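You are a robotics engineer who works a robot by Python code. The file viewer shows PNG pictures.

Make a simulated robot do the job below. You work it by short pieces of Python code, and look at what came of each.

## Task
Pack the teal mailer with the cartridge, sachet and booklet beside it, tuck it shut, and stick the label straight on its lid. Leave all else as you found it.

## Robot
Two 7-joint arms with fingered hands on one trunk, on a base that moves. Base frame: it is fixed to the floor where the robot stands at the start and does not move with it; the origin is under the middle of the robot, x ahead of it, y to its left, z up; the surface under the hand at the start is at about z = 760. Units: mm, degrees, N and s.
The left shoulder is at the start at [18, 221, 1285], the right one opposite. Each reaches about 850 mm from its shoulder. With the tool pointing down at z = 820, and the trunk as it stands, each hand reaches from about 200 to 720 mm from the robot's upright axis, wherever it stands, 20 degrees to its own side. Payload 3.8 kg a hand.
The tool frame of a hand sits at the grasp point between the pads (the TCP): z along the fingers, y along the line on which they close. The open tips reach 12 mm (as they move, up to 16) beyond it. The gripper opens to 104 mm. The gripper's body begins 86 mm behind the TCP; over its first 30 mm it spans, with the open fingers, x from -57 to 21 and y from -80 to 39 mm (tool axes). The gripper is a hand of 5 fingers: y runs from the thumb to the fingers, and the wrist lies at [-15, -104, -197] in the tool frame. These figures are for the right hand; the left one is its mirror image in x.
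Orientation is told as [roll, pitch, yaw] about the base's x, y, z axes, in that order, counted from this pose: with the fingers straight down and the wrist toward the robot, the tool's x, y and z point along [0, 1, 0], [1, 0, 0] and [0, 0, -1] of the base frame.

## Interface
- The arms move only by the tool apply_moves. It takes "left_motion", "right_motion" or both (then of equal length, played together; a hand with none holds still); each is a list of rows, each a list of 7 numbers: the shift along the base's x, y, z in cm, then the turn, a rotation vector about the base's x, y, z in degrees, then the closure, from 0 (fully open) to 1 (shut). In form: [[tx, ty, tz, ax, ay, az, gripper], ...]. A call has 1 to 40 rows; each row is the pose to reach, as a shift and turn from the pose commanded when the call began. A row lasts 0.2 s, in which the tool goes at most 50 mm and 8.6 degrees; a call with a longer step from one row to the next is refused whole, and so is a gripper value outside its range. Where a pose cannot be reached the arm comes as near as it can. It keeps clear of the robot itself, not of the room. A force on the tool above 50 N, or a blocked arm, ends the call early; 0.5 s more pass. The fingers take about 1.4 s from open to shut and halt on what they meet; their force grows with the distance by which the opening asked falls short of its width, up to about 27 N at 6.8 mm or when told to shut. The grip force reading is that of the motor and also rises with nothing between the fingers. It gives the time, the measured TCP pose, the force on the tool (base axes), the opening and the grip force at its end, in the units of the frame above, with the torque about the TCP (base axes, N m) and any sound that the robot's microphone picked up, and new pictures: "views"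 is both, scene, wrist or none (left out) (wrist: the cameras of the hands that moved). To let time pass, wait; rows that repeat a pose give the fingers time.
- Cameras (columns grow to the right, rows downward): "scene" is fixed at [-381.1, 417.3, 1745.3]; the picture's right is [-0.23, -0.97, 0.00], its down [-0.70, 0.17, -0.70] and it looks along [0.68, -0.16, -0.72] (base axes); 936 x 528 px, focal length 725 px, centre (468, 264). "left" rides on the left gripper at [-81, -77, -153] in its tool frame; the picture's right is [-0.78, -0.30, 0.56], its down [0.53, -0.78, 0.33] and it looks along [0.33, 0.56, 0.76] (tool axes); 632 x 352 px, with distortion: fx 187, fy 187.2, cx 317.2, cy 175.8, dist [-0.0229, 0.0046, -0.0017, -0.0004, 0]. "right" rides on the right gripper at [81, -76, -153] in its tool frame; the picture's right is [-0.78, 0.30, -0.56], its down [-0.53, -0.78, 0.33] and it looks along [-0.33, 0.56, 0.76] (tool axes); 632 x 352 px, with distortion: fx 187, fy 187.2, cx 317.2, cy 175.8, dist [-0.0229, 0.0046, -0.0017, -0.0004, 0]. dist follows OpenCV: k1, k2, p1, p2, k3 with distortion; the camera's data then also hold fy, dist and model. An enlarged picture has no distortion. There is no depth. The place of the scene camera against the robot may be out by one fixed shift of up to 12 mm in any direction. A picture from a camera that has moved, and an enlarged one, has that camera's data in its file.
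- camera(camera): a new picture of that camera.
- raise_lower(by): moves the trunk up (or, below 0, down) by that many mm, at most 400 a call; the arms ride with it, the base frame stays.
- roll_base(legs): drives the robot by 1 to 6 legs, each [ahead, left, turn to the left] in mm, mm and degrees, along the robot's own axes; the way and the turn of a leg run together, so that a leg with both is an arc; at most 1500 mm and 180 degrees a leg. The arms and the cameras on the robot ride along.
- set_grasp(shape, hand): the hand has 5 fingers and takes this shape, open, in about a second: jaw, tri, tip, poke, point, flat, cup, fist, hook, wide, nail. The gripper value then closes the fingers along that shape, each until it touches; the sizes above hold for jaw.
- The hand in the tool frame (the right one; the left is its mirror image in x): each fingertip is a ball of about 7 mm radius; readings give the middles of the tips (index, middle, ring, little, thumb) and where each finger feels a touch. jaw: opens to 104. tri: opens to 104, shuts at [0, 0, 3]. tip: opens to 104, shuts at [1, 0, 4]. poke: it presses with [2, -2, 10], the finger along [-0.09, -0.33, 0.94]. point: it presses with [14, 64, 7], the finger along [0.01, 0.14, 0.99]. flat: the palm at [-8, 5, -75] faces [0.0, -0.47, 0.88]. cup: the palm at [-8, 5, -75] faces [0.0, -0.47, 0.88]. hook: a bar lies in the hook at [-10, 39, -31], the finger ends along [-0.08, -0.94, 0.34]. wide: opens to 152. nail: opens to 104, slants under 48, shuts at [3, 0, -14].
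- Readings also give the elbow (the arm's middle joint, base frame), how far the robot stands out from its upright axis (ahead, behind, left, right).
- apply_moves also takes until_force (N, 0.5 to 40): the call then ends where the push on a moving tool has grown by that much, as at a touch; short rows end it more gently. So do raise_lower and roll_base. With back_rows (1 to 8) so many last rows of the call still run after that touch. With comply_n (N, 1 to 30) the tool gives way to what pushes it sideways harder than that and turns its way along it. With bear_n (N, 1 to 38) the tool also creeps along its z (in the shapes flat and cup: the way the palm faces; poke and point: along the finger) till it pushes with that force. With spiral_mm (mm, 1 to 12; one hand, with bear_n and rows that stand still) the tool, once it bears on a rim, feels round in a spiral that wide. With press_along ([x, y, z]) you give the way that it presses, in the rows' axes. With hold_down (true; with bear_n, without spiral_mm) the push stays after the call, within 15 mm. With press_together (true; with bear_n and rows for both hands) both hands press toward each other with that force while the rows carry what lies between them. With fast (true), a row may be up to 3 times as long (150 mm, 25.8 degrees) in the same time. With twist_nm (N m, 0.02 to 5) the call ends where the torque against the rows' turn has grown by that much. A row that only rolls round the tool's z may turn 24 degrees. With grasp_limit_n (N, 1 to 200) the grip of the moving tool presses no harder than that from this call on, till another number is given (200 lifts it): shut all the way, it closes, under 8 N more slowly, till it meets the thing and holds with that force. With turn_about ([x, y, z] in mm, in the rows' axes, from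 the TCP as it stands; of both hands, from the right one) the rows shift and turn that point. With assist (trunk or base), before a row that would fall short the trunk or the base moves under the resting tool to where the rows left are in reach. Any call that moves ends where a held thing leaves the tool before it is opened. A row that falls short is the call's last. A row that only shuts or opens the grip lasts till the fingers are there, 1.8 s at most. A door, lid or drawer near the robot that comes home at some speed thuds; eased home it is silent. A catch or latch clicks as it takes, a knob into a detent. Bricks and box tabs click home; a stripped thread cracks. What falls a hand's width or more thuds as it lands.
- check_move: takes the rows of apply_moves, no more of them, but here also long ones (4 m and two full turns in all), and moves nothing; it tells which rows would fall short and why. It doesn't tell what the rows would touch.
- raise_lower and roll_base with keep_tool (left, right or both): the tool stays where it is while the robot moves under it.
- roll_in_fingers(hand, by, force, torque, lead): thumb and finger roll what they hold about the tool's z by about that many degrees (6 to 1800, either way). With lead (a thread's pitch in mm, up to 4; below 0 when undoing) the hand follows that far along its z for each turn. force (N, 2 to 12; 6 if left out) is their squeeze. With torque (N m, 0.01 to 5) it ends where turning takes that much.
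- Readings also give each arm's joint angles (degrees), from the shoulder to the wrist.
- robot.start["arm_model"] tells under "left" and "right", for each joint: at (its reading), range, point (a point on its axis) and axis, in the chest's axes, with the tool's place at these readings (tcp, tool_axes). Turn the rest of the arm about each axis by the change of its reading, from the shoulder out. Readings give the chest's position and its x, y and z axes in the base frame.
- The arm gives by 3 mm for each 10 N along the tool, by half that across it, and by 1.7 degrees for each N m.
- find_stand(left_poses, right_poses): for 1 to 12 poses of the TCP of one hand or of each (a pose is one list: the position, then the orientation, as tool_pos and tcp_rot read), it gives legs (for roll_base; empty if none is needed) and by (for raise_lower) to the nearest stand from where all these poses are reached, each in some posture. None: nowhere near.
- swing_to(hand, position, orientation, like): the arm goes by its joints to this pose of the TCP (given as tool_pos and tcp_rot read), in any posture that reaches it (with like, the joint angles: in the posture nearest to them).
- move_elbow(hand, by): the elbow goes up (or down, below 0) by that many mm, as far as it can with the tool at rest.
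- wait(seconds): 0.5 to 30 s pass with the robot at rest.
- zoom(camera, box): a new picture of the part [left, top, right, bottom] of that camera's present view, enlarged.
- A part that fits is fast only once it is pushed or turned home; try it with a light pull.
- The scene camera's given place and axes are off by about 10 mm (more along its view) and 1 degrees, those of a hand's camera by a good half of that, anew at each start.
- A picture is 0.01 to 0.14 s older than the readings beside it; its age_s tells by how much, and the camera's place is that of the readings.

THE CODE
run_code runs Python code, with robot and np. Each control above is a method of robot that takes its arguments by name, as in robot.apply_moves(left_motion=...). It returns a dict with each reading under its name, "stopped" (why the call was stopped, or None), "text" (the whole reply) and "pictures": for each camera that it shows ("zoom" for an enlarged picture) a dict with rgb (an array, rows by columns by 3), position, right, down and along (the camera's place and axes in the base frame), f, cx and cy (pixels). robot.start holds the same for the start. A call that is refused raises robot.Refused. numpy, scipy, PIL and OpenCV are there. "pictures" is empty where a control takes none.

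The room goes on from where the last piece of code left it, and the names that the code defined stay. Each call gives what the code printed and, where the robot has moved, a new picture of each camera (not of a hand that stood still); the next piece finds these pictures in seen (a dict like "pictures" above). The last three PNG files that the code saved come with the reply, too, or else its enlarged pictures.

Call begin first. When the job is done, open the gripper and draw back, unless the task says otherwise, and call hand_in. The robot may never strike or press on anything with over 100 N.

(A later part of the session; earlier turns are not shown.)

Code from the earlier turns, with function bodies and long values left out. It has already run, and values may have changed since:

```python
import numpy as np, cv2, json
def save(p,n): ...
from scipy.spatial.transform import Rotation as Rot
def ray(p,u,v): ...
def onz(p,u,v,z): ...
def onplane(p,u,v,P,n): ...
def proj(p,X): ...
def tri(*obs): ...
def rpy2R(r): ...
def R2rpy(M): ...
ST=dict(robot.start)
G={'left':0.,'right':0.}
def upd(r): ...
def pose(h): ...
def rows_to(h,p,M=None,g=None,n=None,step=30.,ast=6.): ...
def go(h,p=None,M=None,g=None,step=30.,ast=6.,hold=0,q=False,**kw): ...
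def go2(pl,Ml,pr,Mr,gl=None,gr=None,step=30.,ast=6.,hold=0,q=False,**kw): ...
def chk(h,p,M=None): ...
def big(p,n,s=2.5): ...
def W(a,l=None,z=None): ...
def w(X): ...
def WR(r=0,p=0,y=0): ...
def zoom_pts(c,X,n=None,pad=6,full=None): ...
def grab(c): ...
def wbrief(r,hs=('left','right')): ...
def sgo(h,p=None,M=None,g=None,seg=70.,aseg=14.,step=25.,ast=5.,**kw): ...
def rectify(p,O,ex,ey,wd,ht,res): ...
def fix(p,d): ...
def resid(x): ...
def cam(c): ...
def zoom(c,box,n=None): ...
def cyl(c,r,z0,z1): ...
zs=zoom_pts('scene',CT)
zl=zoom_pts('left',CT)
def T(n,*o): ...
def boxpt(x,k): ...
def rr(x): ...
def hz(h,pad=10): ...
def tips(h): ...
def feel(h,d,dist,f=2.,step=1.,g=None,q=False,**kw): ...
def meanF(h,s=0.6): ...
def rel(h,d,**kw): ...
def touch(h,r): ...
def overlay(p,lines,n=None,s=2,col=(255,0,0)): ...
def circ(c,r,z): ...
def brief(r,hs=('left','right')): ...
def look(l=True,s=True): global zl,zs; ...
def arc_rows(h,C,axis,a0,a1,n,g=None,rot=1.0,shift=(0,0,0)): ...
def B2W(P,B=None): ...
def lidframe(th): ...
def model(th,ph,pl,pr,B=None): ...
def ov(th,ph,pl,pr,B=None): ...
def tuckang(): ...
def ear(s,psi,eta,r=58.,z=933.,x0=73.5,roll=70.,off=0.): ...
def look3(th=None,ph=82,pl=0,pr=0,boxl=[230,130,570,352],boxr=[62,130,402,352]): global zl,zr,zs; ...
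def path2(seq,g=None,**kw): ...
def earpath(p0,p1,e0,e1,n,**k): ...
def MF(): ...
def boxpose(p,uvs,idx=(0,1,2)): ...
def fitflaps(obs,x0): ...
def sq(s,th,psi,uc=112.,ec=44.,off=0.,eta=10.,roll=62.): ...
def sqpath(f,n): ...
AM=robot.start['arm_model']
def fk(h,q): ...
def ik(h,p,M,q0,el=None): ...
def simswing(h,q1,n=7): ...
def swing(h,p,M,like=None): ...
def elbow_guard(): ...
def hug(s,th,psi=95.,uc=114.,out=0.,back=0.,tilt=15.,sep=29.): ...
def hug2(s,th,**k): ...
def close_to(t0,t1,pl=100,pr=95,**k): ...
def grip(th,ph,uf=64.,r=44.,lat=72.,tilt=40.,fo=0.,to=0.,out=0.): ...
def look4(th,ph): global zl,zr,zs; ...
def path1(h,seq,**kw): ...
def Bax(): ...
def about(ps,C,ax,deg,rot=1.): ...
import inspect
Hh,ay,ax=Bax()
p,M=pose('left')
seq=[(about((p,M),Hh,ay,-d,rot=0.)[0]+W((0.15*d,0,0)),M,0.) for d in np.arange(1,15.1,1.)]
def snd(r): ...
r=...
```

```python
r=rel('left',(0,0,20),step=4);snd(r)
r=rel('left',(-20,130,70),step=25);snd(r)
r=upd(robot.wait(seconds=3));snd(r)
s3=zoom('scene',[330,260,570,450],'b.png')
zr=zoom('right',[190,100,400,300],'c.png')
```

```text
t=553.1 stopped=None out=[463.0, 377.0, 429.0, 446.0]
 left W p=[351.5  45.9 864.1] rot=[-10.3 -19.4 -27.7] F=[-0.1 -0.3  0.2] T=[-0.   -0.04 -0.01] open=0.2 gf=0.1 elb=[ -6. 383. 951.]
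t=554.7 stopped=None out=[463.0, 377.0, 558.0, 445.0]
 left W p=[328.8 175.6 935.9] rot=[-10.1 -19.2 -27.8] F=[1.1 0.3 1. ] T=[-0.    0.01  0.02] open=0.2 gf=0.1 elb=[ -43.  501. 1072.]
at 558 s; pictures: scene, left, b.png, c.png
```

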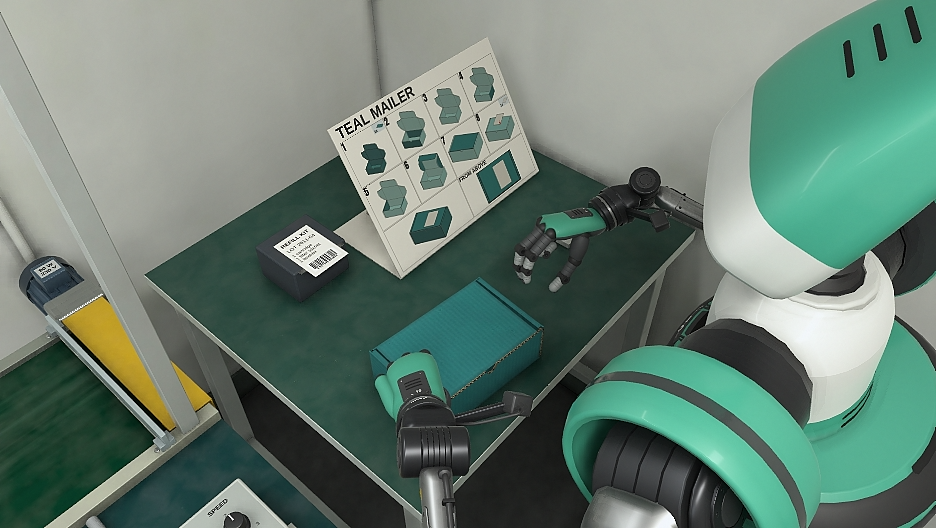

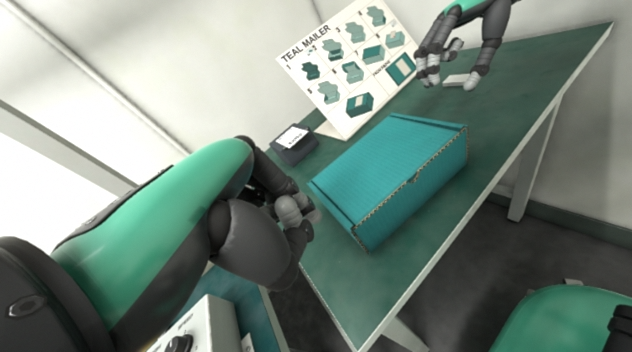

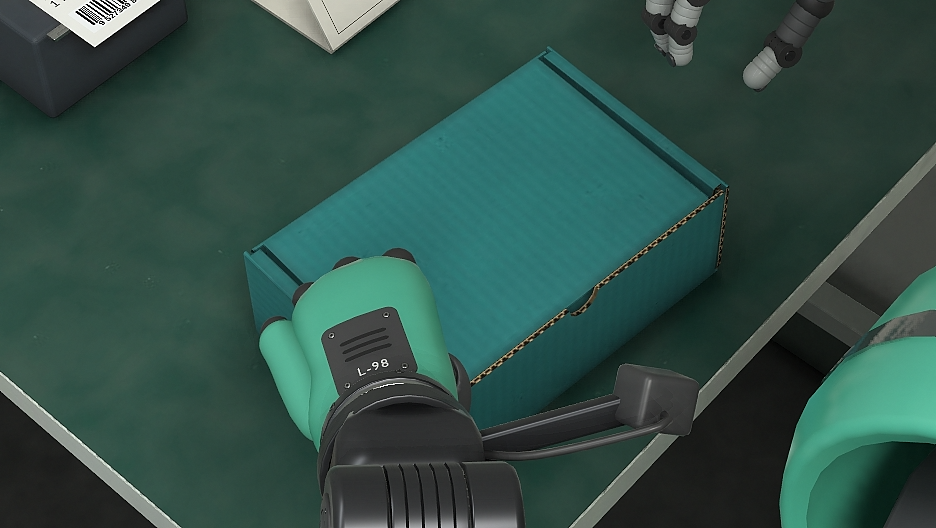

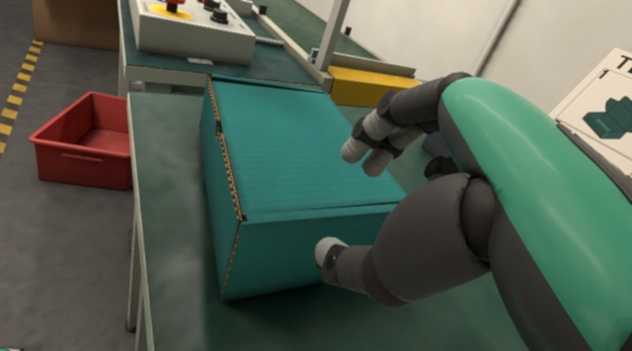

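```python
sl=zoom('scene',[245,205,365,310],'a.png')
sc=zoom('scene',[400,130,550,260],'b.png')
print(sl['rgb'].shape,sl['f'])
```

```text
(528, 936, 3) 3647.4
at 558 s; pictures: a.png, b.png
```

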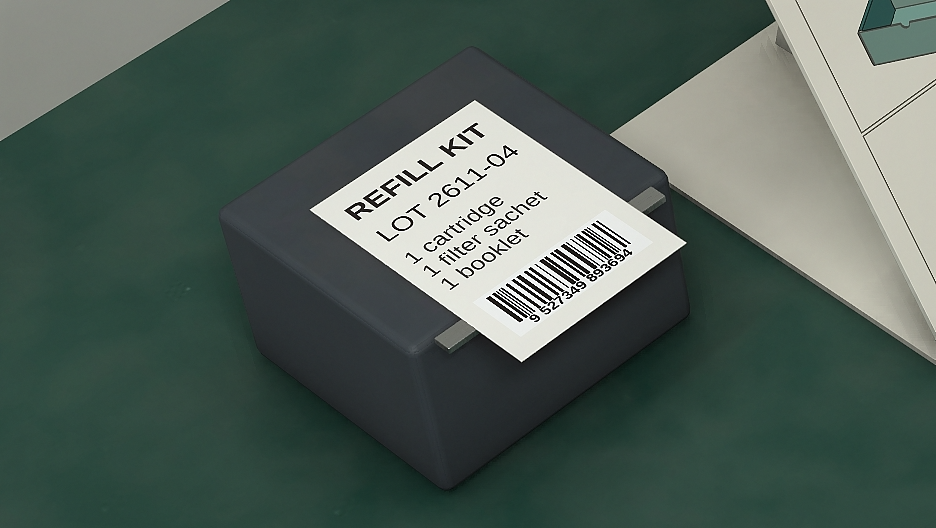

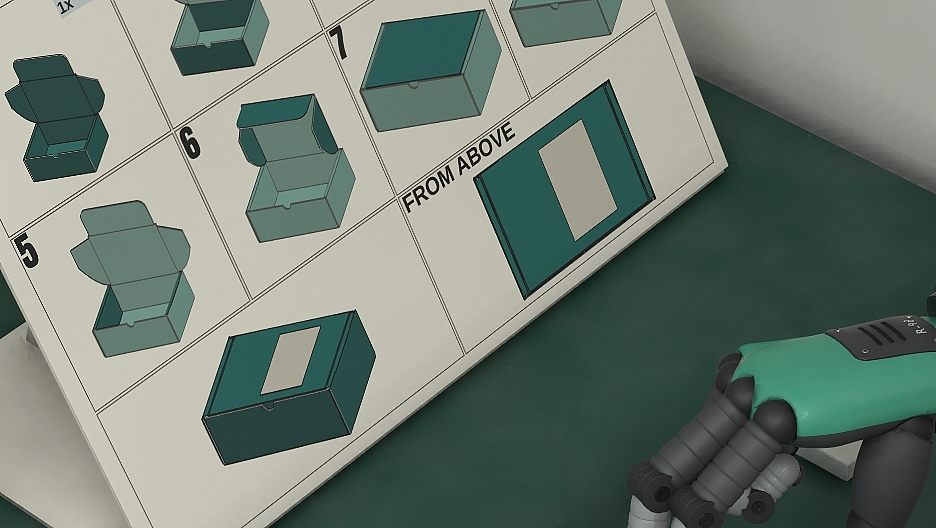

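```python
sc2=zoom('scene',[468,142,532,210],'a.png')
print(sc2['rgb'].shape)
r=rel('right',(0,0,50),step=20)
Mv=WR(10,-40,20)
pv=W(480,-90,950)
q,e,el=ik('right',pv,Mv,np.array(ST['right_joint angles']));print(q.round(0),e,el)
r=sgo('right',pv,Mv)
print(ST['right_joint angles'])
Lc=np.array([[690,1,840],[802,-1.5,840],[803,73,840],[691,75,840],[690,1,840.]])
rl=zoom_pts('right',W(np.array([[670,-30,760],[830,-30,850],[830,110,850],[670,110,760],[670,110,850.]])),'b.png')
```

```text
(528, 936, 3)
t=558.8 stopped=None out=[463.0, 377.0, 558.0, 462.0]
 right W p=[ 365.3 -123.3  940.1] rot=[ 22.9 -31.3  47.1] F=[ 0.  -0.6 -0.8] T=[-0.01 -0.    0.01] open=43.2 gf=0.0 elb=[  -9. -366.  969.]
[ -1.   4.  -0. 121.  41. -45. -26.] 0.005615153246944846 [  -3.2 -217.   916.7]
t=561.8 stopped=None out=[562.0, 377.0, 558.0, 364.0]
 right W p=[480.6 -91.4 949.8] rot=[  9.9 -39.7  20.2] F=[-0.1 -0.3  0.5] T=[ 0.   -0.01 -0.01] open=43.2 gf=0.0 elb=[  -0. -272.  929.]
[-0.1, 15.6, -5.4, 120.7, 39.5, -39.0, -14.0]
at 562 s; pictures: scene, right, a.png, b.png
```

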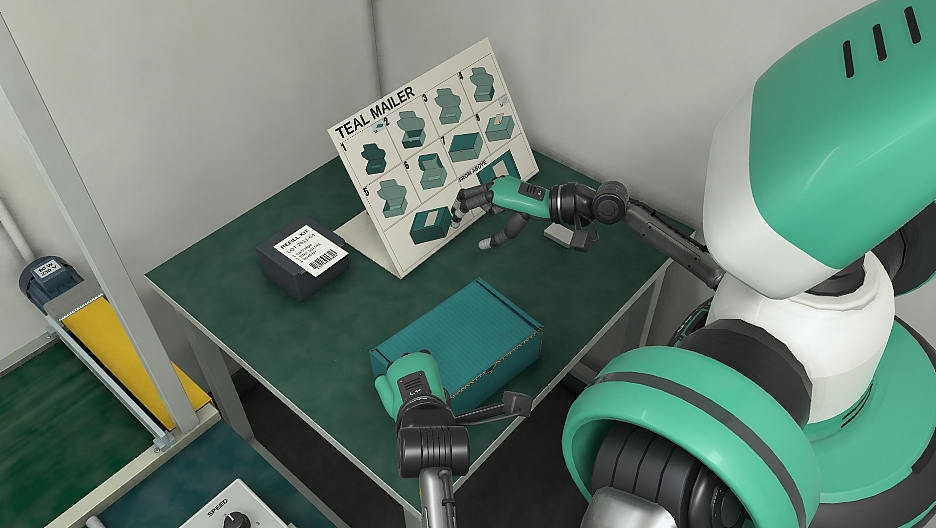

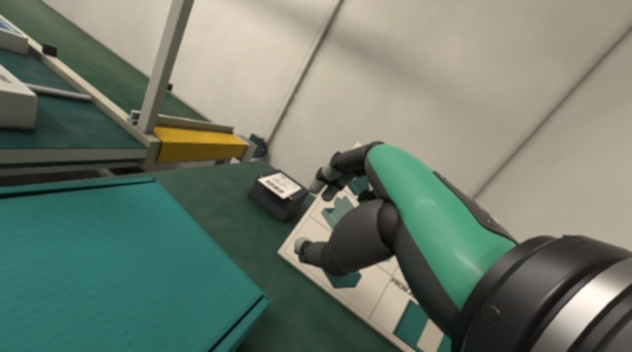

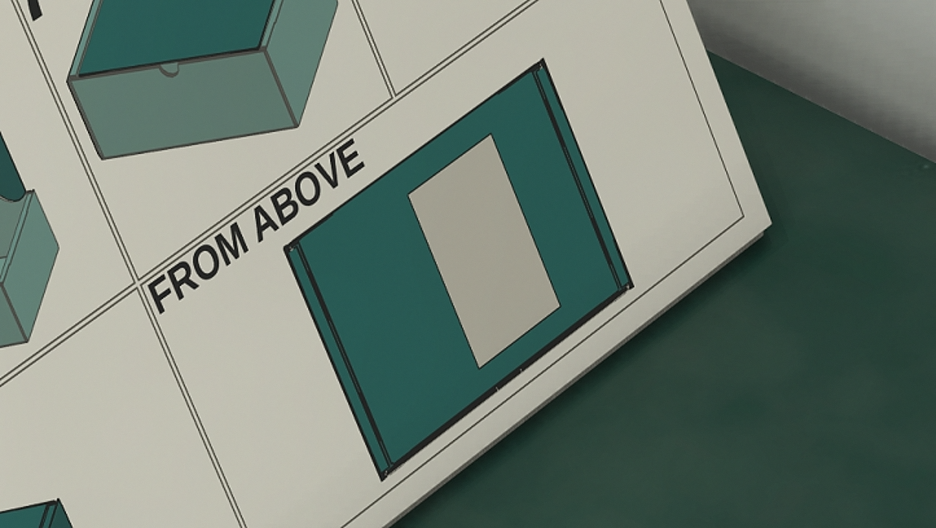

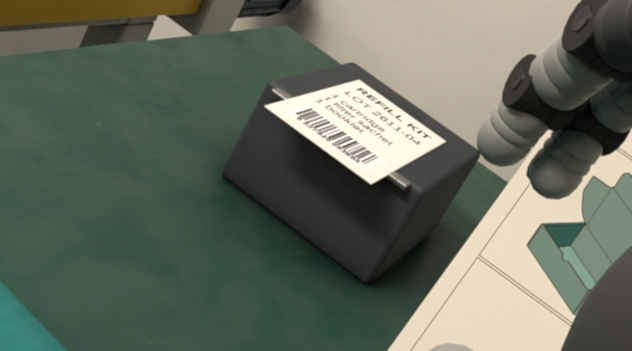

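```python
src=np.float32([[284.5,247],[543.5,59.5],[633,287],[382,479.5]])
dst=np.float32([[75.5,116],[75.5,-116],[-75.5,-116],[-75.5,116]])
Hm=cv2.getPerspectiveTransform(src,dst)
lc=cv2.perspectiveTransform(np.float32([[[407.5,194.5],[491.5,133.5],[560.5,306.5],[479.5,368.5]]]),Hm)[0];print(lc.round(1),lc.mean(0))
print(rl['rgb'].shape)
LFL=T('FL',(sl,522,361.5),(rl,264.5,105))
LFR=T('FR',(sl,686.5,242.5),(rl,371,184))
LBR=T('BR',(sl,475,100),(rl,445.5,141))
LBL=T('BL',(sl,310,209.5),(rl,358.5,80))
T('barL',(sl,447,348),(rl,272,89))
T('barR',(sl,666,198),(rl,408,187))
T('dispFLbot',(sl,448,490),(rl,222,174))
for a,b in((LFL,LFR),(LFR,LBR),(LBR,LBL),(LBL,LFL)):print(np.linalg.norm(a-b).round(1),np.degrees(np.arctan2(*(b-a)[[1,0]])).round(1))
```

```text
[[ 57.3  18.2]
 [ 57.2 -57.7]
 [-57.  -57.6]
 [-57.1  17.5]] [  0.1 -19.9]
(351, 632, 3)
FL [694.1  74.  834.1] [1.6, 1.6]
FR [693.9  -3.3 832.6] [1.6, 1.6]
BR [808.3  -5.1 833.7] [1.1, 1.1]
BL [809.4  71.7 833.9] [1.4, 1.4]
barL [719.6  85.8 832.8] [1.9, 1.9]
barR [718.8 -16.5 831. ] [0.4, 0.4]
dispFLbot [728.5  93.6 759.3] [1.6, 1.6]
77.3 -90.1
114.4 -0.9
76.9 89.2
115.4 178.9
at 562 s; pictures: none, as the robot has not moved
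```

```python
print(AM['left']['range'],ST['left_joint angles'])
Rw=np.array([W(1,0,0),W(0,1,0),W(0,0,1)]).T
def flipM(yaw,tilt=0,lyaw=0,roll=0):
    # tool z horizontal at heading yaw (rel. to label), y down; label frame tilted nose-down by tilt, heading lyaw
    z=np.array([np.cos(np.radians(yaw)),np.sin(np.radians(yaw)),0]);y=np.array([0,0,-1.]);x=np.cross(y,z)
    return Rw@Rot.from_euler('z',lyaw,degrees=True).as_matrix()@Rot.from_euler('y',tilt,degrees=True).as_matrix()@Rot.from_euler('x',roll,degrees=True).as_matrix()@np.array([x,y,z]).T
q0=np.array(ST['left_joint angles'])
print([w(p).round(0) for p in fk('left',q0)[2]])
rng=np.random.default_rng(0)
lo,hi=np.array(AM['left']['range']).T
for yaw in (0,-20,-40):
  for nm,p,M in (('pick',W(701,35.3,833.5),flipM(yaw)),('place',W(360,8,880),flipM(yaw,22,-5.5))):
    sols=[]
    for k in range(14):
        qq=lo+(hi-lo)*rng.random(7);qq[:4]=[10,20,-20,90]+rng.normal(0,15,4)
        q,e,el=ik('left',p,M,qq,el=300)
        if not any(np.abs(q-s[0]).max()<15 for s in sols): sols.append((q,e,el))
    sols.sort(key=lambda s:s[1])
    for q,e,el in sols[:3]: print(yaw,nm,q.round(0),round(e,1),el.round(0))
```

```text
[[-66.0, 170.0], [-23.0, 147.0], [-147.0, 147.0], [2.0, 144.0], [-164.0, 164.0], [-115.0, 115.0], [-172.0, 172.0]] [-23.6, 61.3, 3.1, 143.4, 44.5, -38.3, 21.6]
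[array([  -2.,  178., 1209.]), array([  -2.,  247., 1209.]), array([ -22.,  323., 1172.]), array([ -42.,  504., 1073.]), array([  51.,  447., 1064.]), array([ 212.,  294., 1083.]), array([ 248.,  266., 1053.])]
0 pick [ 52.  -8. -46.  35. 164.  36.  58.] 8.6 [ 223.  186. 1031.]
0 pick [  67.   -1.  -92.   37. -164.   37.   79.] 9.8 [ 256.  212. 1074.]
0 pick [  66.   -1.  -90.   37.   15.  -37. -102.] 9.8 [ 255.  212. 1072.]
0 place [  92.   16. -117.  120. -138.   77.  113.] 0.0 [ 285.  300. 1184.]
0 place [  92.   16. -117.  120.   42.  -77.  -67.] 0.0 [ 285.  300. 1184.]
0 place [  25.   16.  -63.  120.   -1.  -99. -121.] 0.0 [110. 300. 944.]
-20 pick [  67.    8.  -90.   43. -150.   21.   53.] 3.4 [ 257.  258. 1072.]
-20 pick [  67.    8.  -90.   43.   30.  -21. -127.] 3.4 [ 257.  258. 1072.]
-20 pick [ 45.  -6. -22.  42.  17. -29. 172.] 9.9 [ 208.  204. 1009.]
-20 place [   6.   14.  -42.  127.    5.  -85. -154.] 0.0 [ 24. 300. 922.]
-20 place [  19.   25.  -52.  127. -164.   84.   39.] 6.0 [ 83. 348. 947.]
-20 place [-14. -11. -27. 128.  -7. -83. 172.] 11.5 [-68. 179. 931.]
-40 pick [ 68.   9. -90.  34. -67.  17. -42.] 3.8 [ 260.  263. 1078.]
-40 pick [ 68.   9. -90.  34. 113. -17. 138.] 3.8 [ 260.  263. 1078.]
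-40 pick [  76.   11. -113.   44.   86.   -5. -172.] 18.1 [ 271.  273. 1106.]
-40 place [   0.   13.  -28.  126. -152.   81.   -2.] 0.0 [  2. 300. 921.]
-40 place [ -2.   8. -25. 126.  26. -83. 172.] 2.5 [-11. 277. 918.]
-40 place [ 118.   20. -147.  126.    8.  -23.  -55.] 3.0 [ 264.  332. 1298.]
at 562 s; pictures: none, as the robot has not moved
```

```python
r=sgo('right',W(450,-150,940),WR(10,-40,25))
r=sgo('left',W(420,170,980))
r=upd(robot.raise_lower(by=-90,keep_tool='both'));brief(r);elbow_guard()
print(ST['chest position'],ST['chest axes'],ST['left_joint angles'],ST['right_joint angles'])
for yaw in (0,-10,-20):
  for nm,p,M,qq in (('pre',W(540,110,960),flipM(yaw),[30,15,-50,90,10,-50,-125]),('pick',W(701,35.3,833.5),flipM(yaw),[50,8,-60,55,20,-30,-125]),('place',W(360,8,880),flipM(yaw,22,-5.5),[15,15,-50,125,0,-90,-130])):
    q,e,el=ik('left',p,M,np.array(qq,float),el=300);print(yaw,nm,q.round(0),round(e,1),el.round(0))
```

```text
t=563.0 stopped=None out=[531.0, 377.0, 558.0, 439.0]
 right W p=[ 451.  -151.   937.9] rot=[  9.9 -40.1  24.9] F=[ 0.6 -0.3 -0.6] T=[ 0.    0.02 -0.02] open=43.2 gf=0.1 elb=[ -32. -342.  954.]
t=565.0 stopped=None out=[531.0, 377.0, 542.0, 439.0]
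 left W p=[420.5 169.6 978.7] rot=[-10.2 -19.  -27.8] F=[ 0.   0.2 -0.1] T=[ 0.03 -0.01 -0.01] open=0.2 gf=0.2 elb=[  50.  487. 1049.]
t=567.1 stopped=None out=[531.0, 377.0, 554.0, 454.0]
 left W p=[420.3 168.7 979.6] rot=[-10.1 -19.  -27.8] F=[-0.7 -0.1  0.1] T=[ 0.02  0.03 -0.02] open=0.2 gf=0.1 elb=[ 91. 501. 984.]
 right W p=[ 449.4 -151.1  938.5] rot=[  9.9 -40.1  24.9] F=[ 0.3 -0.5  0.6] T=[-0.   -0.04 -0.02] open=43.2 gf=0.1 elb=[  -0. -352.  872.]
[-28.1, 11.2, 1123.3] [[0.7887, 0.5891, -0.1759], [-0.5984, 0.8012, 0.0], [0.1409, 0.1053, 0.9844]] [26.3, 61.2, -8.1, 137.7, 64.4, -61.1, 25.3] [-1.7, 32.3, 10.0, 135.2, 59.7, -45.1, -9.8]
0 pre [  37.   14.  -36.  121.   -5.  -92. -142.] 0.0 [174. 300. 870.]
0 pick [  80.   10.  -90.   64.   20.  -55. -102.] 2.2 [ 298.  270. 1014.]
0 place [  50.   16.  -70.  131.   17. -115. -107.] 0.1 [218. 301. 903.]
-10 pre [  31.   13.  -29.  124.    2.  -86. -155.] 0.0 [152. 300. 858.]
-10 pick [  80.   16.  -90.   68.   24.  -47. -110.] 0.2 [ 295.  297. 1016.]
-10 place [  33.   15.  -57.  136.    9. -110. -129.] 0.0 [153. 300. 858.]
-20 pre [  28.   13.  -21.  125.   13.  -83. -169.] 0.0 [139. 300. 852.]
-20 pick [  61.   15.  -60.   70.   22.  -44. -145.] 0.0 [258. 300. 948.]
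-20 place [  23.   15.  -47.  139.   11. -104. -145.] 0.0 [108. 300. 841.]
at 567 s; pictures: scene, right, left
```

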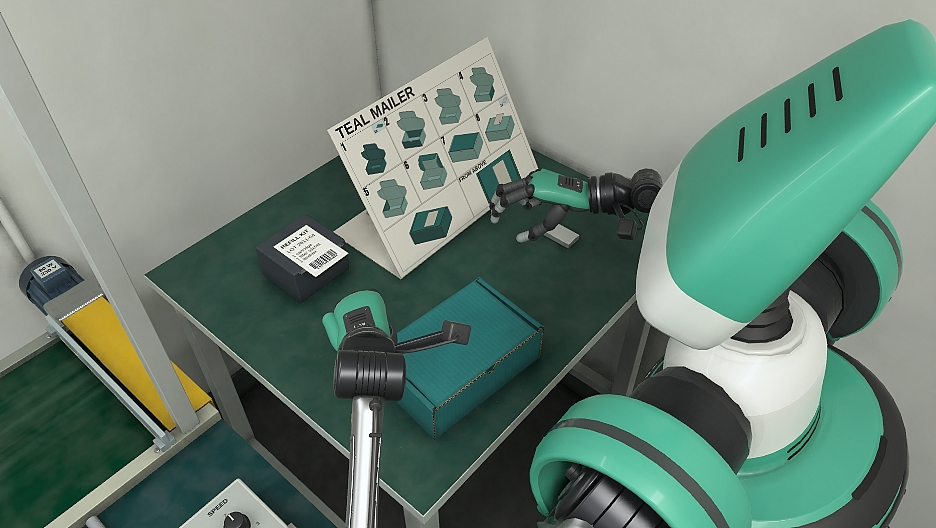

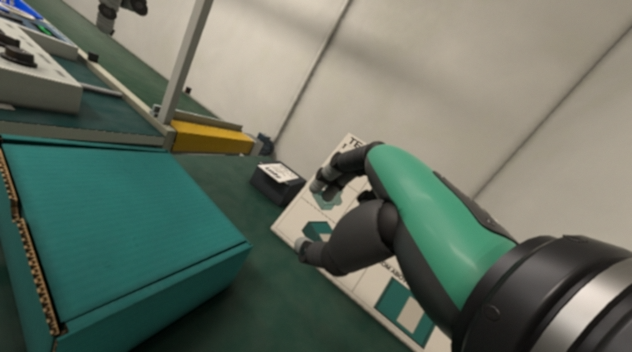

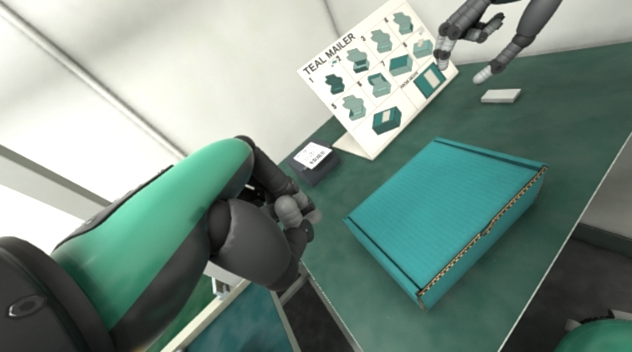

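```python
r=upd(robot.set_grasp(shape='tip',hand='left'));G['left']=0.
r=go('left',g=0.7,hold=3)
print(ST['left_fingertips'])
Mf=flipM(-10,10)
ppre=W(570,100,950)
q,e,el=ik('left',ppre,Mf,np.array([45,15,-45,110,5,-75,-135.]),el=330);print(q.round(0),e,el)
simswing('left',q,9)
qpre=q
```

```text
t=570.5 stopped=None out=[531.0, 377.0, 554.0, 454.0]
 left W p=[420.5 168.6 979.1] rot=[-10.1 -19.  -27.8] F=[ 0.6  0.  -0.1] T=[ 0.03 -0.02 -0.03] open=31.7 gf=0.0 elb=[ 93. 500. 984.]
[[0.5, 23.1, 4.2], [9.1, -4.6, -45.9], [25.0, -6.6, -55.3], [37.1, -9.0, -62.3], [0.4, -24.0, 3.2]]
[  48.   20.  -37.  113.   19.  -91. -145.] 1.7294076991121755e-13 [214.1 330.  909.1]
  tcp [421. 170. 980.] rot [-10. -19. -28.] elb [ 92. 500. 986.] wrist [ 301.  289. 1127.]
  tcp [445. 185. 962.] rot [  9. -18. -43.] elb [106. 485. 967.] wrist [ 317.  283. 1117.]
  tcp [469. 196. 948.] rot [ 26. -11. -57.] elb [120. 468. 950.] wrist [ 333.  272. 1108.]
  tcp [492. 201. 938.] rot [ 40.   1. -70.] elb [136. 449. 936.] wrist [ 348.  257. 1100.]
  tcp [514. 198. 934.] rot [ 51.  15. -80.] elb [152. 428. 925.] wrist [ 362.  238. 1093.]
  tcp [534. 186. 934.] rot [ 58.  31. -90.] elb [168. 405. 916.] wrist [ 374.  214. 1088.]
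  tcp [551. 165. 938.] rot [  63.   49. -101.] elb [184. 381. 911.] wrist [ 384.  186. 1085.]
  tcp [563. 136. 944.] rot [  59.   67. -118.] elb [200. 356. 909.] wrist [ 391.  154. 1085.]
  tcp [570. 100. 950.] rot [  10.   80. -180.] elb [214. 330. 909.] wrist [ 394.  119. 1087.]
at 571 s; pictures: scene, left
```

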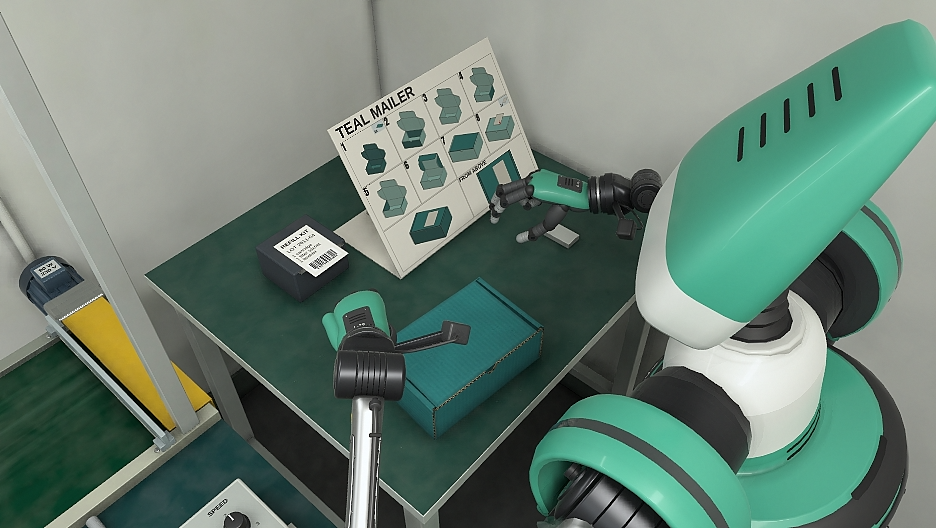

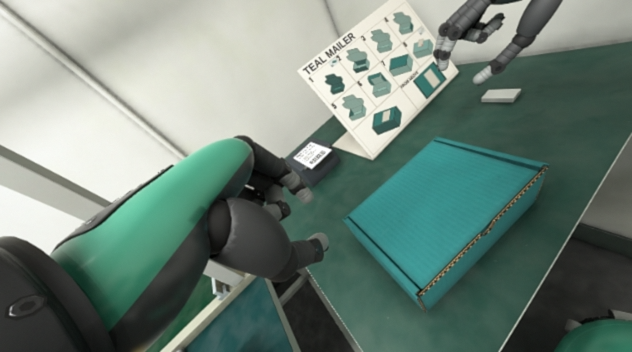

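```python
r=swing('left',ppre,Mf,qpre)
Mpick=flipM(-10)
print(robot.check_move(left_motion=rows_to('left',W(701,35.3,833.5),Mpick,step=40,ast=8))['text'])
print(w(pose('left')[1][:,2]*100),tips('left'))
```

```text
t=574.1 stopped=None out=[626.0, 377.0, 422.0, 455.0]
 left W p=[571.2  99.5 949.2] rot=[  9.6  80.  179.6] F=[-0.4  0.3  0.3] T=[ 0.01 -0.01 -0.01] open=31.7 gf=0.0 elb=[236. 370. 955.]
[58.7, 30.3, -48.9, 113.2, 28.7, -86.7, -133.1]
every row is in reach
left fingertips at the last pose, as now bent (base frame): [[542.0, 450.0, 811.0], [501.0, 419.0, 838.0], [501.0, 401.0, 841.0], [500.0, 387.0, 842.0], [542.0, 449.0, 858.0]]
[ 97.  -17.4 -17.1] [[571.2  98.3 925.7]
 [525.9  98.5 961.9]
 [514.4  84.4 965.9]
 [506.   73.7 969.8]
 [578.4  98.5 972.3]]
at 574 s; pictures: scene, left
```

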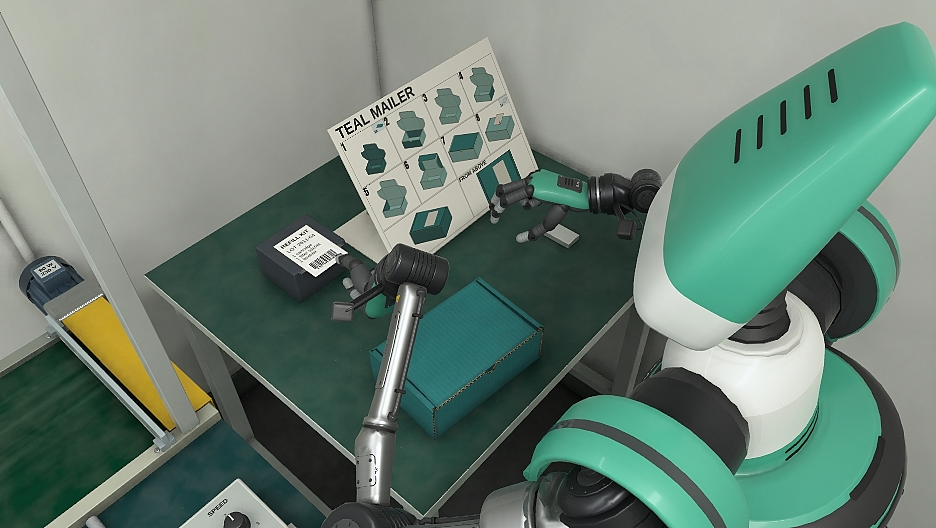

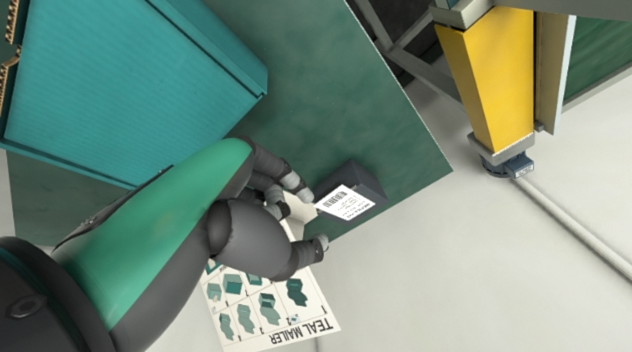

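```python
r=sgo('left',W(655,45,880),Mpick)
r=sgo('left',W(670,38,833.5),Mpick,step=15)
print(ST['left_joint angles'],tips('left'))
LAB=np.array([[694,73.5,833.5],[693.9,-3.,833.5],[808.3,-4.8,833.5],[809,71.7,833.5],[694,73.5,833.5]])
def labviews(ctr=(710,35,833),hw=75):
    global zl,zr,zs
    c=np.array(ctr,float)
    X=W(np.array([c+[da,dl,dz] for da in(-hw,hw) for dl in (-hw*.7,hw*.7) for dz in (-35,35)]))
    zl=zoom_pts('left',X);zr=zoom_pts('right',X);zs=zoom_pts('scene',X)
labviews()
m=[LAB]+[[t] for t in tips('left')[[0,4]]]
overlay(zl,m,'a.png',1.6);overlay(zr,m,'b.png',1.6);overlay(zs,m,'c.png',1.1)
```

```text
t=576.5 stopped=None out=[708.0, 377.0, 363.0, 455.0]
 left W p=[655.2  43.  879.3] rot=[-36.6  89.8 133.6] F=[-0.5  0.5 -0.2] T=[-0.02  0.01 -0.01] open=31.7 gf=0.1 elb=[246. 313. 934.]
t=577.8 stopped=None out=[719.0, 377.0, 359.0, 455.0]
 left W p=[665.9  40.2 832.4] rot=[121.8  89.7 -68.7] F=[ 0.2 -0.6  0. ] T=[ 0.03 -0.02  0.  ] open=31.7 gf=0.0 elb=[242. 301. 928.]
[56.8, 15.7, -58.9, 80.0, 8.1, -56.3, -129.8] [[670.   38.9 809.3]
 [619.1  39.7 836.9]
 [606.9  25.8 839. ]
 [597.9  15.2 841.4]
 [668.9  39.4 856.4]]
at 578 s; pictures: scene, left, a.png, b.png, c.png
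```

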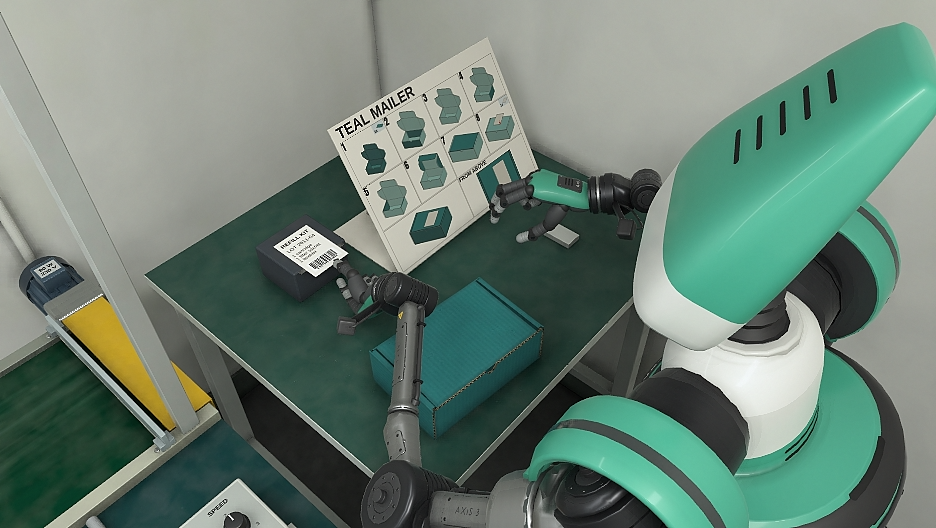

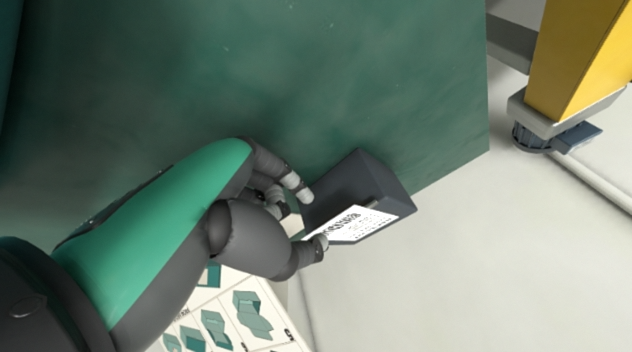

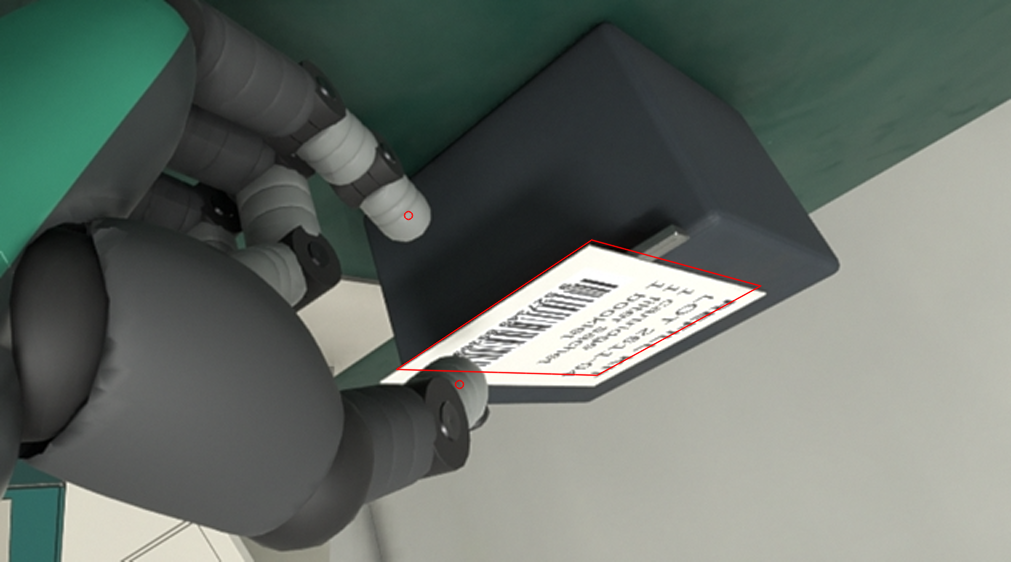

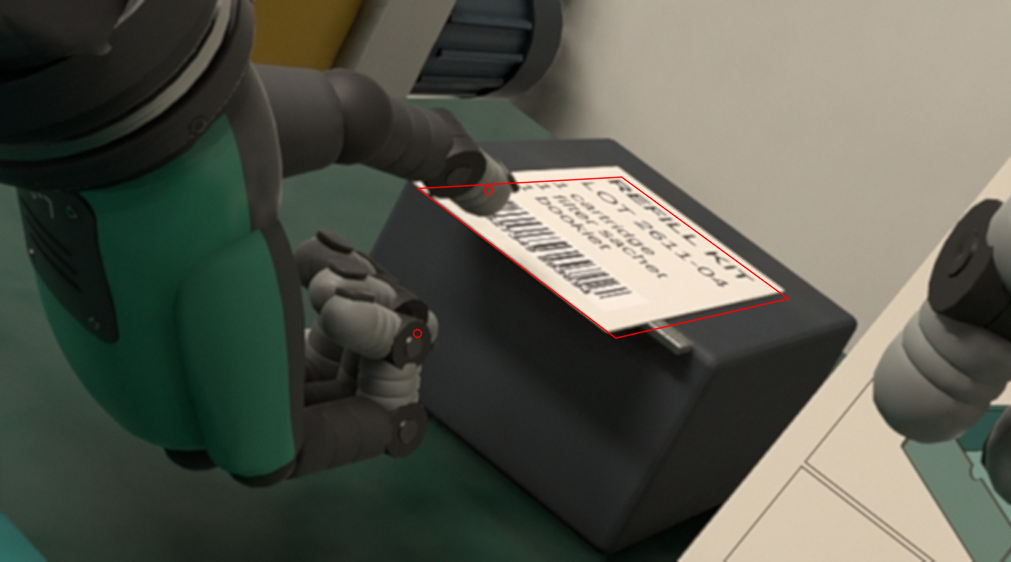

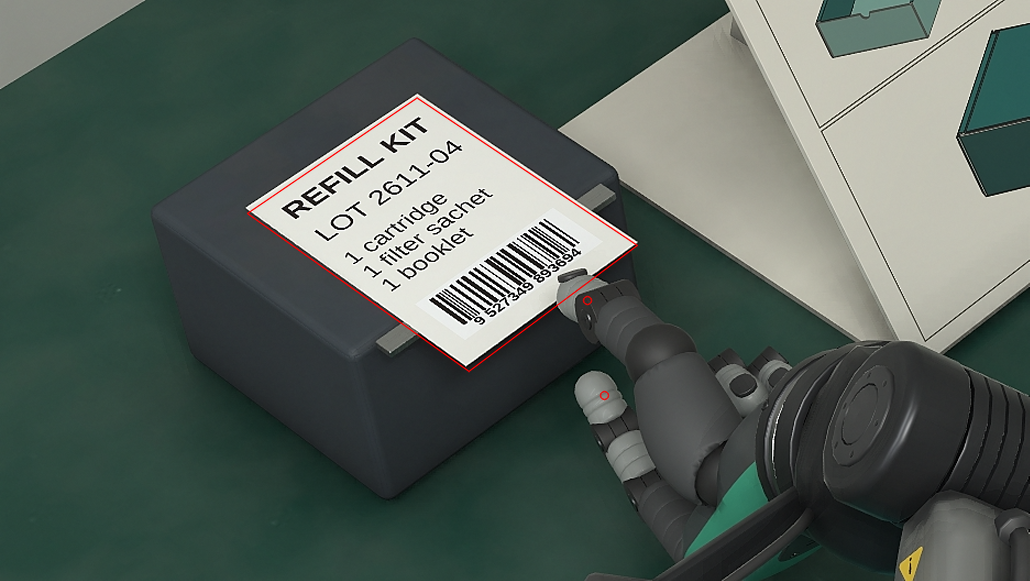

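```python
pl_=[(590,245),(380,383),(594,385),(766,293)];pr_=[(413,183),(610,331),(784,291),(617,166)];ps_=[(468,367),(637,241),(417,93),(245,206)]
for i,n in enumerate(['FL','FR','BR','BL']):
    a=(zl,pl_[i][0]/1.6,pl_[i][1]/1.6);b=(zr,pr_[i][0]/1.6,pr_[i][1]/1.6);c=(zs,ps_[i][0]/1.1,ps_[i][1]/1.1)
    T(n+' lr',a,b);T(n+' ls',a,c);T(n+' rs',b,c)
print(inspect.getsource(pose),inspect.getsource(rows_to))
r=go('left',W(688,36.5,835.5),Mpick,g=0.8,step=6,hold=1)
print(tips('left')[[0,4]])
```

```text
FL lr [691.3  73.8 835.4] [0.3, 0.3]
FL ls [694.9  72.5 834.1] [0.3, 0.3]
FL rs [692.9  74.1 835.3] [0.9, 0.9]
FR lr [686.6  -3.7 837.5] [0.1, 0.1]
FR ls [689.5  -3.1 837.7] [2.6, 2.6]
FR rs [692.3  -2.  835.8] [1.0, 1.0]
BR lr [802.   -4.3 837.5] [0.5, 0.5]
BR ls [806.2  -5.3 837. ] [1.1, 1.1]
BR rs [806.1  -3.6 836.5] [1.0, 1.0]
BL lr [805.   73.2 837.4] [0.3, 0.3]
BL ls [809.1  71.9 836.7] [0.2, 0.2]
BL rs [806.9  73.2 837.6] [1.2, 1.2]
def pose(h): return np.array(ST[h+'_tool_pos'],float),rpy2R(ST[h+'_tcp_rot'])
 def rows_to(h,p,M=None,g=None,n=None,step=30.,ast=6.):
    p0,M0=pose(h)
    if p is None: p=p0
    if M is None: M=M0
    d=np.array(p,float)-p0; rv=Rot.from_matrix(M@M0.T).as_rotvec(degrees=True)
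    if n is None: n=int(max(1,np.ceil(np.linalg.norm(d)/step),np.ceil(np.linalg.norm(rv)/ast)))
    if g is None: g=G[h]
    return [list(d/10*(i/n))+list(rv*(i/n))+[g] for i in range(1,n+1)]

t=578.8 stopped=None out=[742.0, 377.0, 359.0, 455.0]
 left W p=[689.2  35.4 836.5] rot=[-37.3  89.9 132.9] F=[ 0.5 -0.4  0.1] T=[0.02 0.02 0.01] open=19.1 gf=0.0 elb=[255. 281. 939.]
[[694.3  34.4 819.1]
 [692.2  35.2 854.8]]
at 579 s; pictures: scene, left
```

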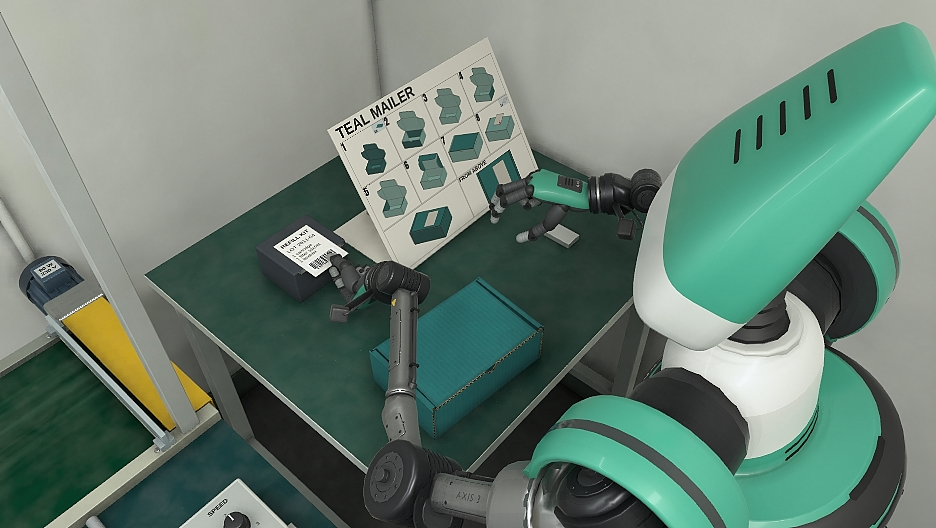

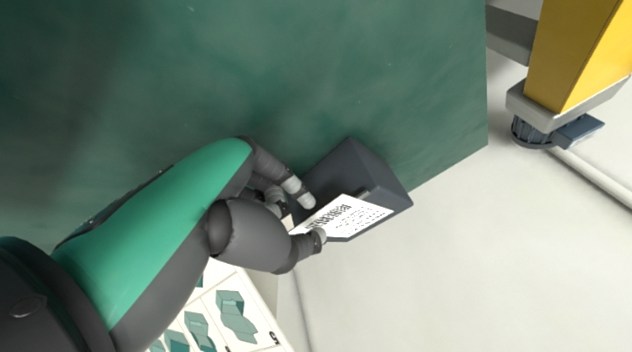

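```python
LAB=np.array([[692,73.6,835.5],[690.5,-3.,836.5],[805,-4.2,837],[806.5,72.8,837],[692,73.6,835.5]])
r=go('left',W(699,35.7,835.8),Mpick,step=3,hold=1,until_force=3)
print(tips('left')[[0,4]])
labviews()
m=[LAB]+[[t] for t in tips('left')[[0,4]]]
overlay(zl,m,'a.png',1.6);overlay(zr,m,'b.png',1.6);overlay(zs,m,'c.png',1.1)
```

```text
t=580.0 stopped=None out=[752.0, 377.0, 359.0, 455.0]
 left W p=[700.   36.8 836.2] rot=[-28.   89.7 142.2] F=[0.3 0.6 0.2] T=[0.   0.04 0.02] open=19.5 gf=0.0 elb=[261. 280. 940.]
[[705.1  35.9 818.8]
 [703.   36.5 854.5]]
at 580 s; pictures: scene, left, a.png, b.png, c.png
```

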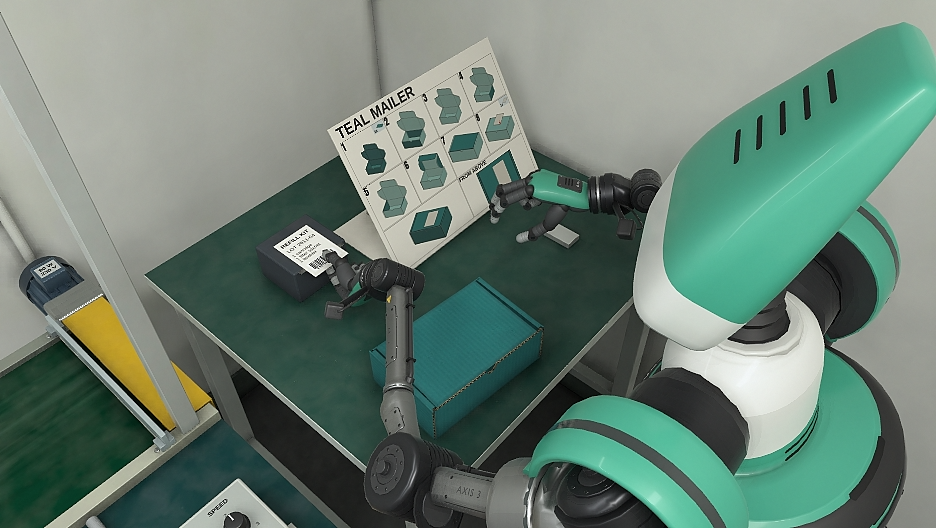

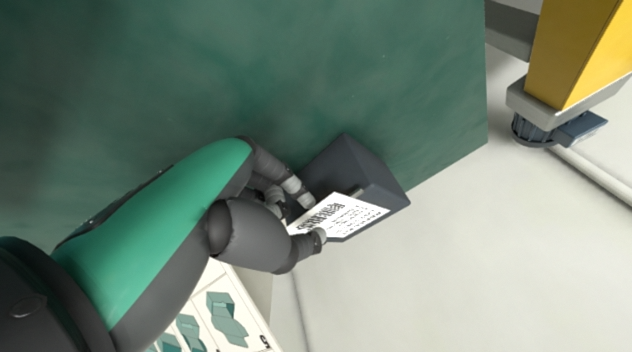

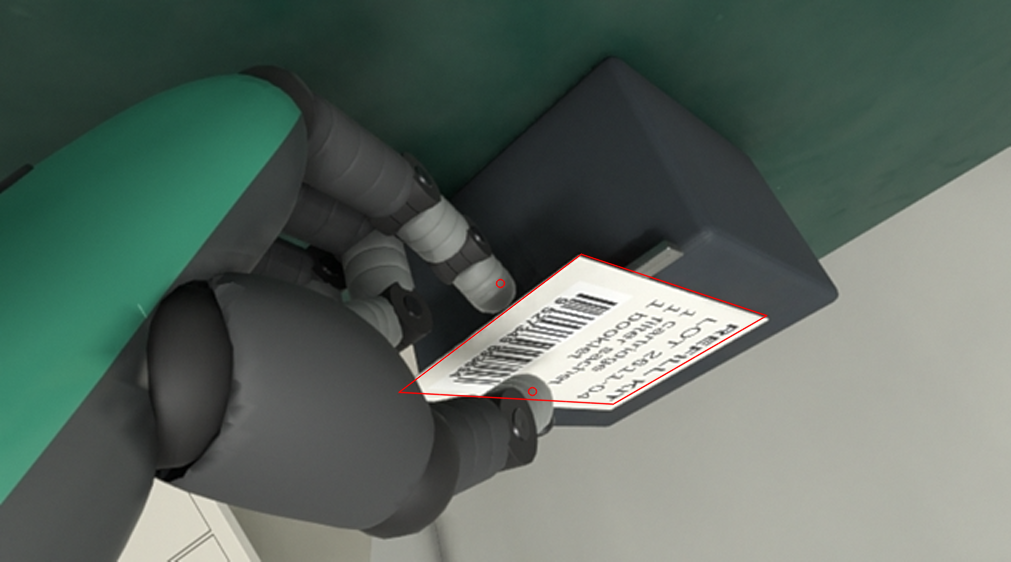

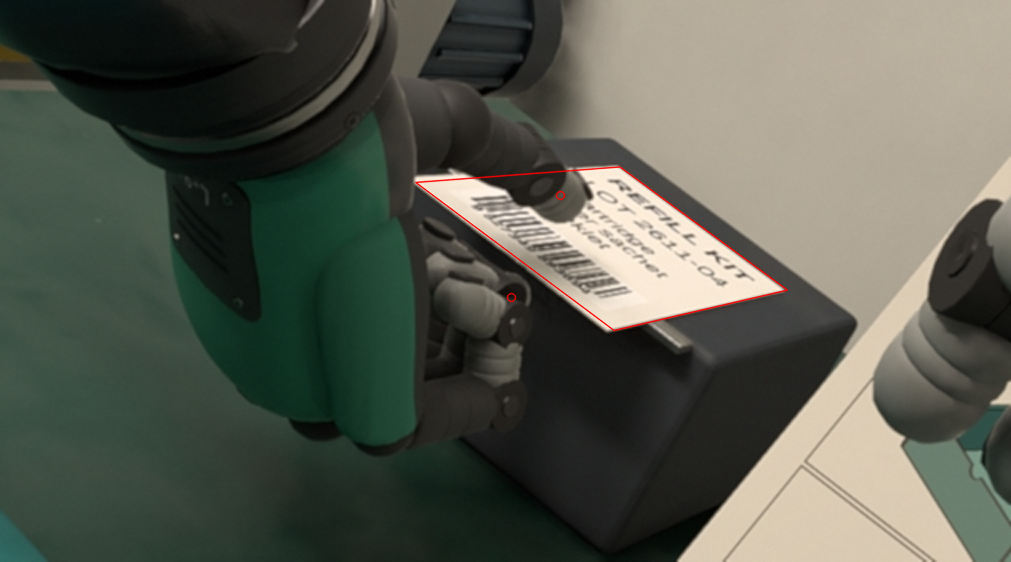

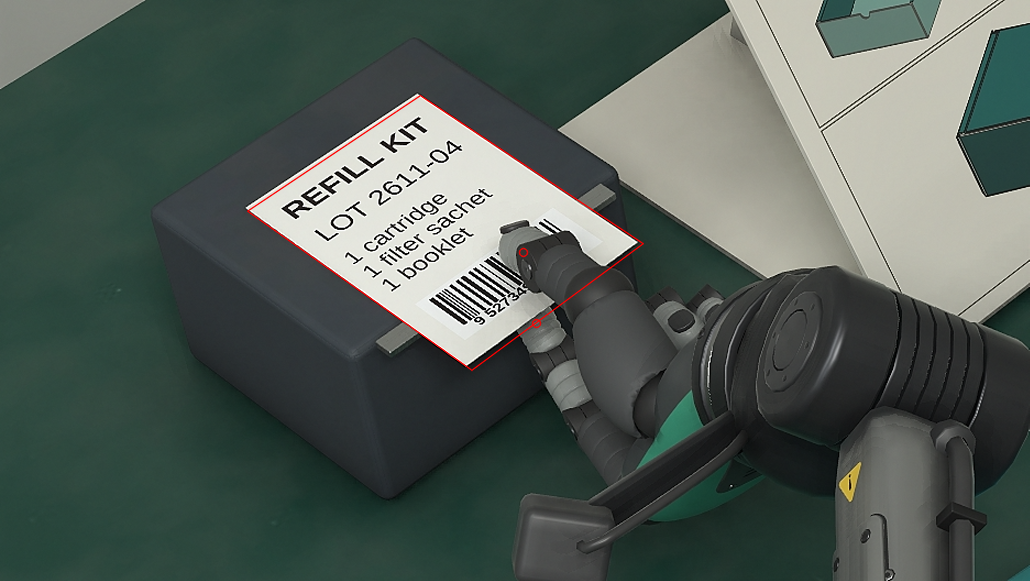

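```python
rows=[[0,0,0,0,0,0,g] for g in (0.85,0.9,0.95,1,1,1,1)]
r=upd(robot.apply_moves(left_motion=rows,grasp_limit_n=10));G['left']=1.;brief(r,('left',));snd(r)
MF();print(ST['left_fingertips'],tips('left')[[0,4]],ST['left_grip_force'])
labviews()
m=[LAB]+[[t] for t in tips('left')[[0,4]]]
overlay(zl,m,'a.png',1.6);overlay(zr,m,'b.png',1.6);overlay(zs,m,'c.png',1.1)
```

```text
t=583.0 stopped=None out=[752.0, 377.0, 359.0, 455.0]
 left W p=[701.2  35.8 836.5] rot=[-20.3  89.8 149.7] F=[ 0.3 -0.4  0.7] T=[-0.01  0.06  0.03] open=6.4 gf=9.6 elb=[261. 276. 937.]
 left_touch: [[-2.0, 1.2, 3.9], None, None, None, [-0.9, 0.2, 1.2]]
 mean F L [ 0.5 -1.1 -0.4] R [ 0.   0.2 -0.2]
[[-1.9, 4.4, 2.9], [7.5, -2.0, -58.1], [24.6, -5.3, -66.5], [35.7, -5.1, -70.5], [-1.0, -7.1, 0.4]] [[704.4  37.3 832.1]
 [701.8  36.8 843.6]] 9.7
at 584 s; pictures: scene, left, a.png, b.png, c.png
```

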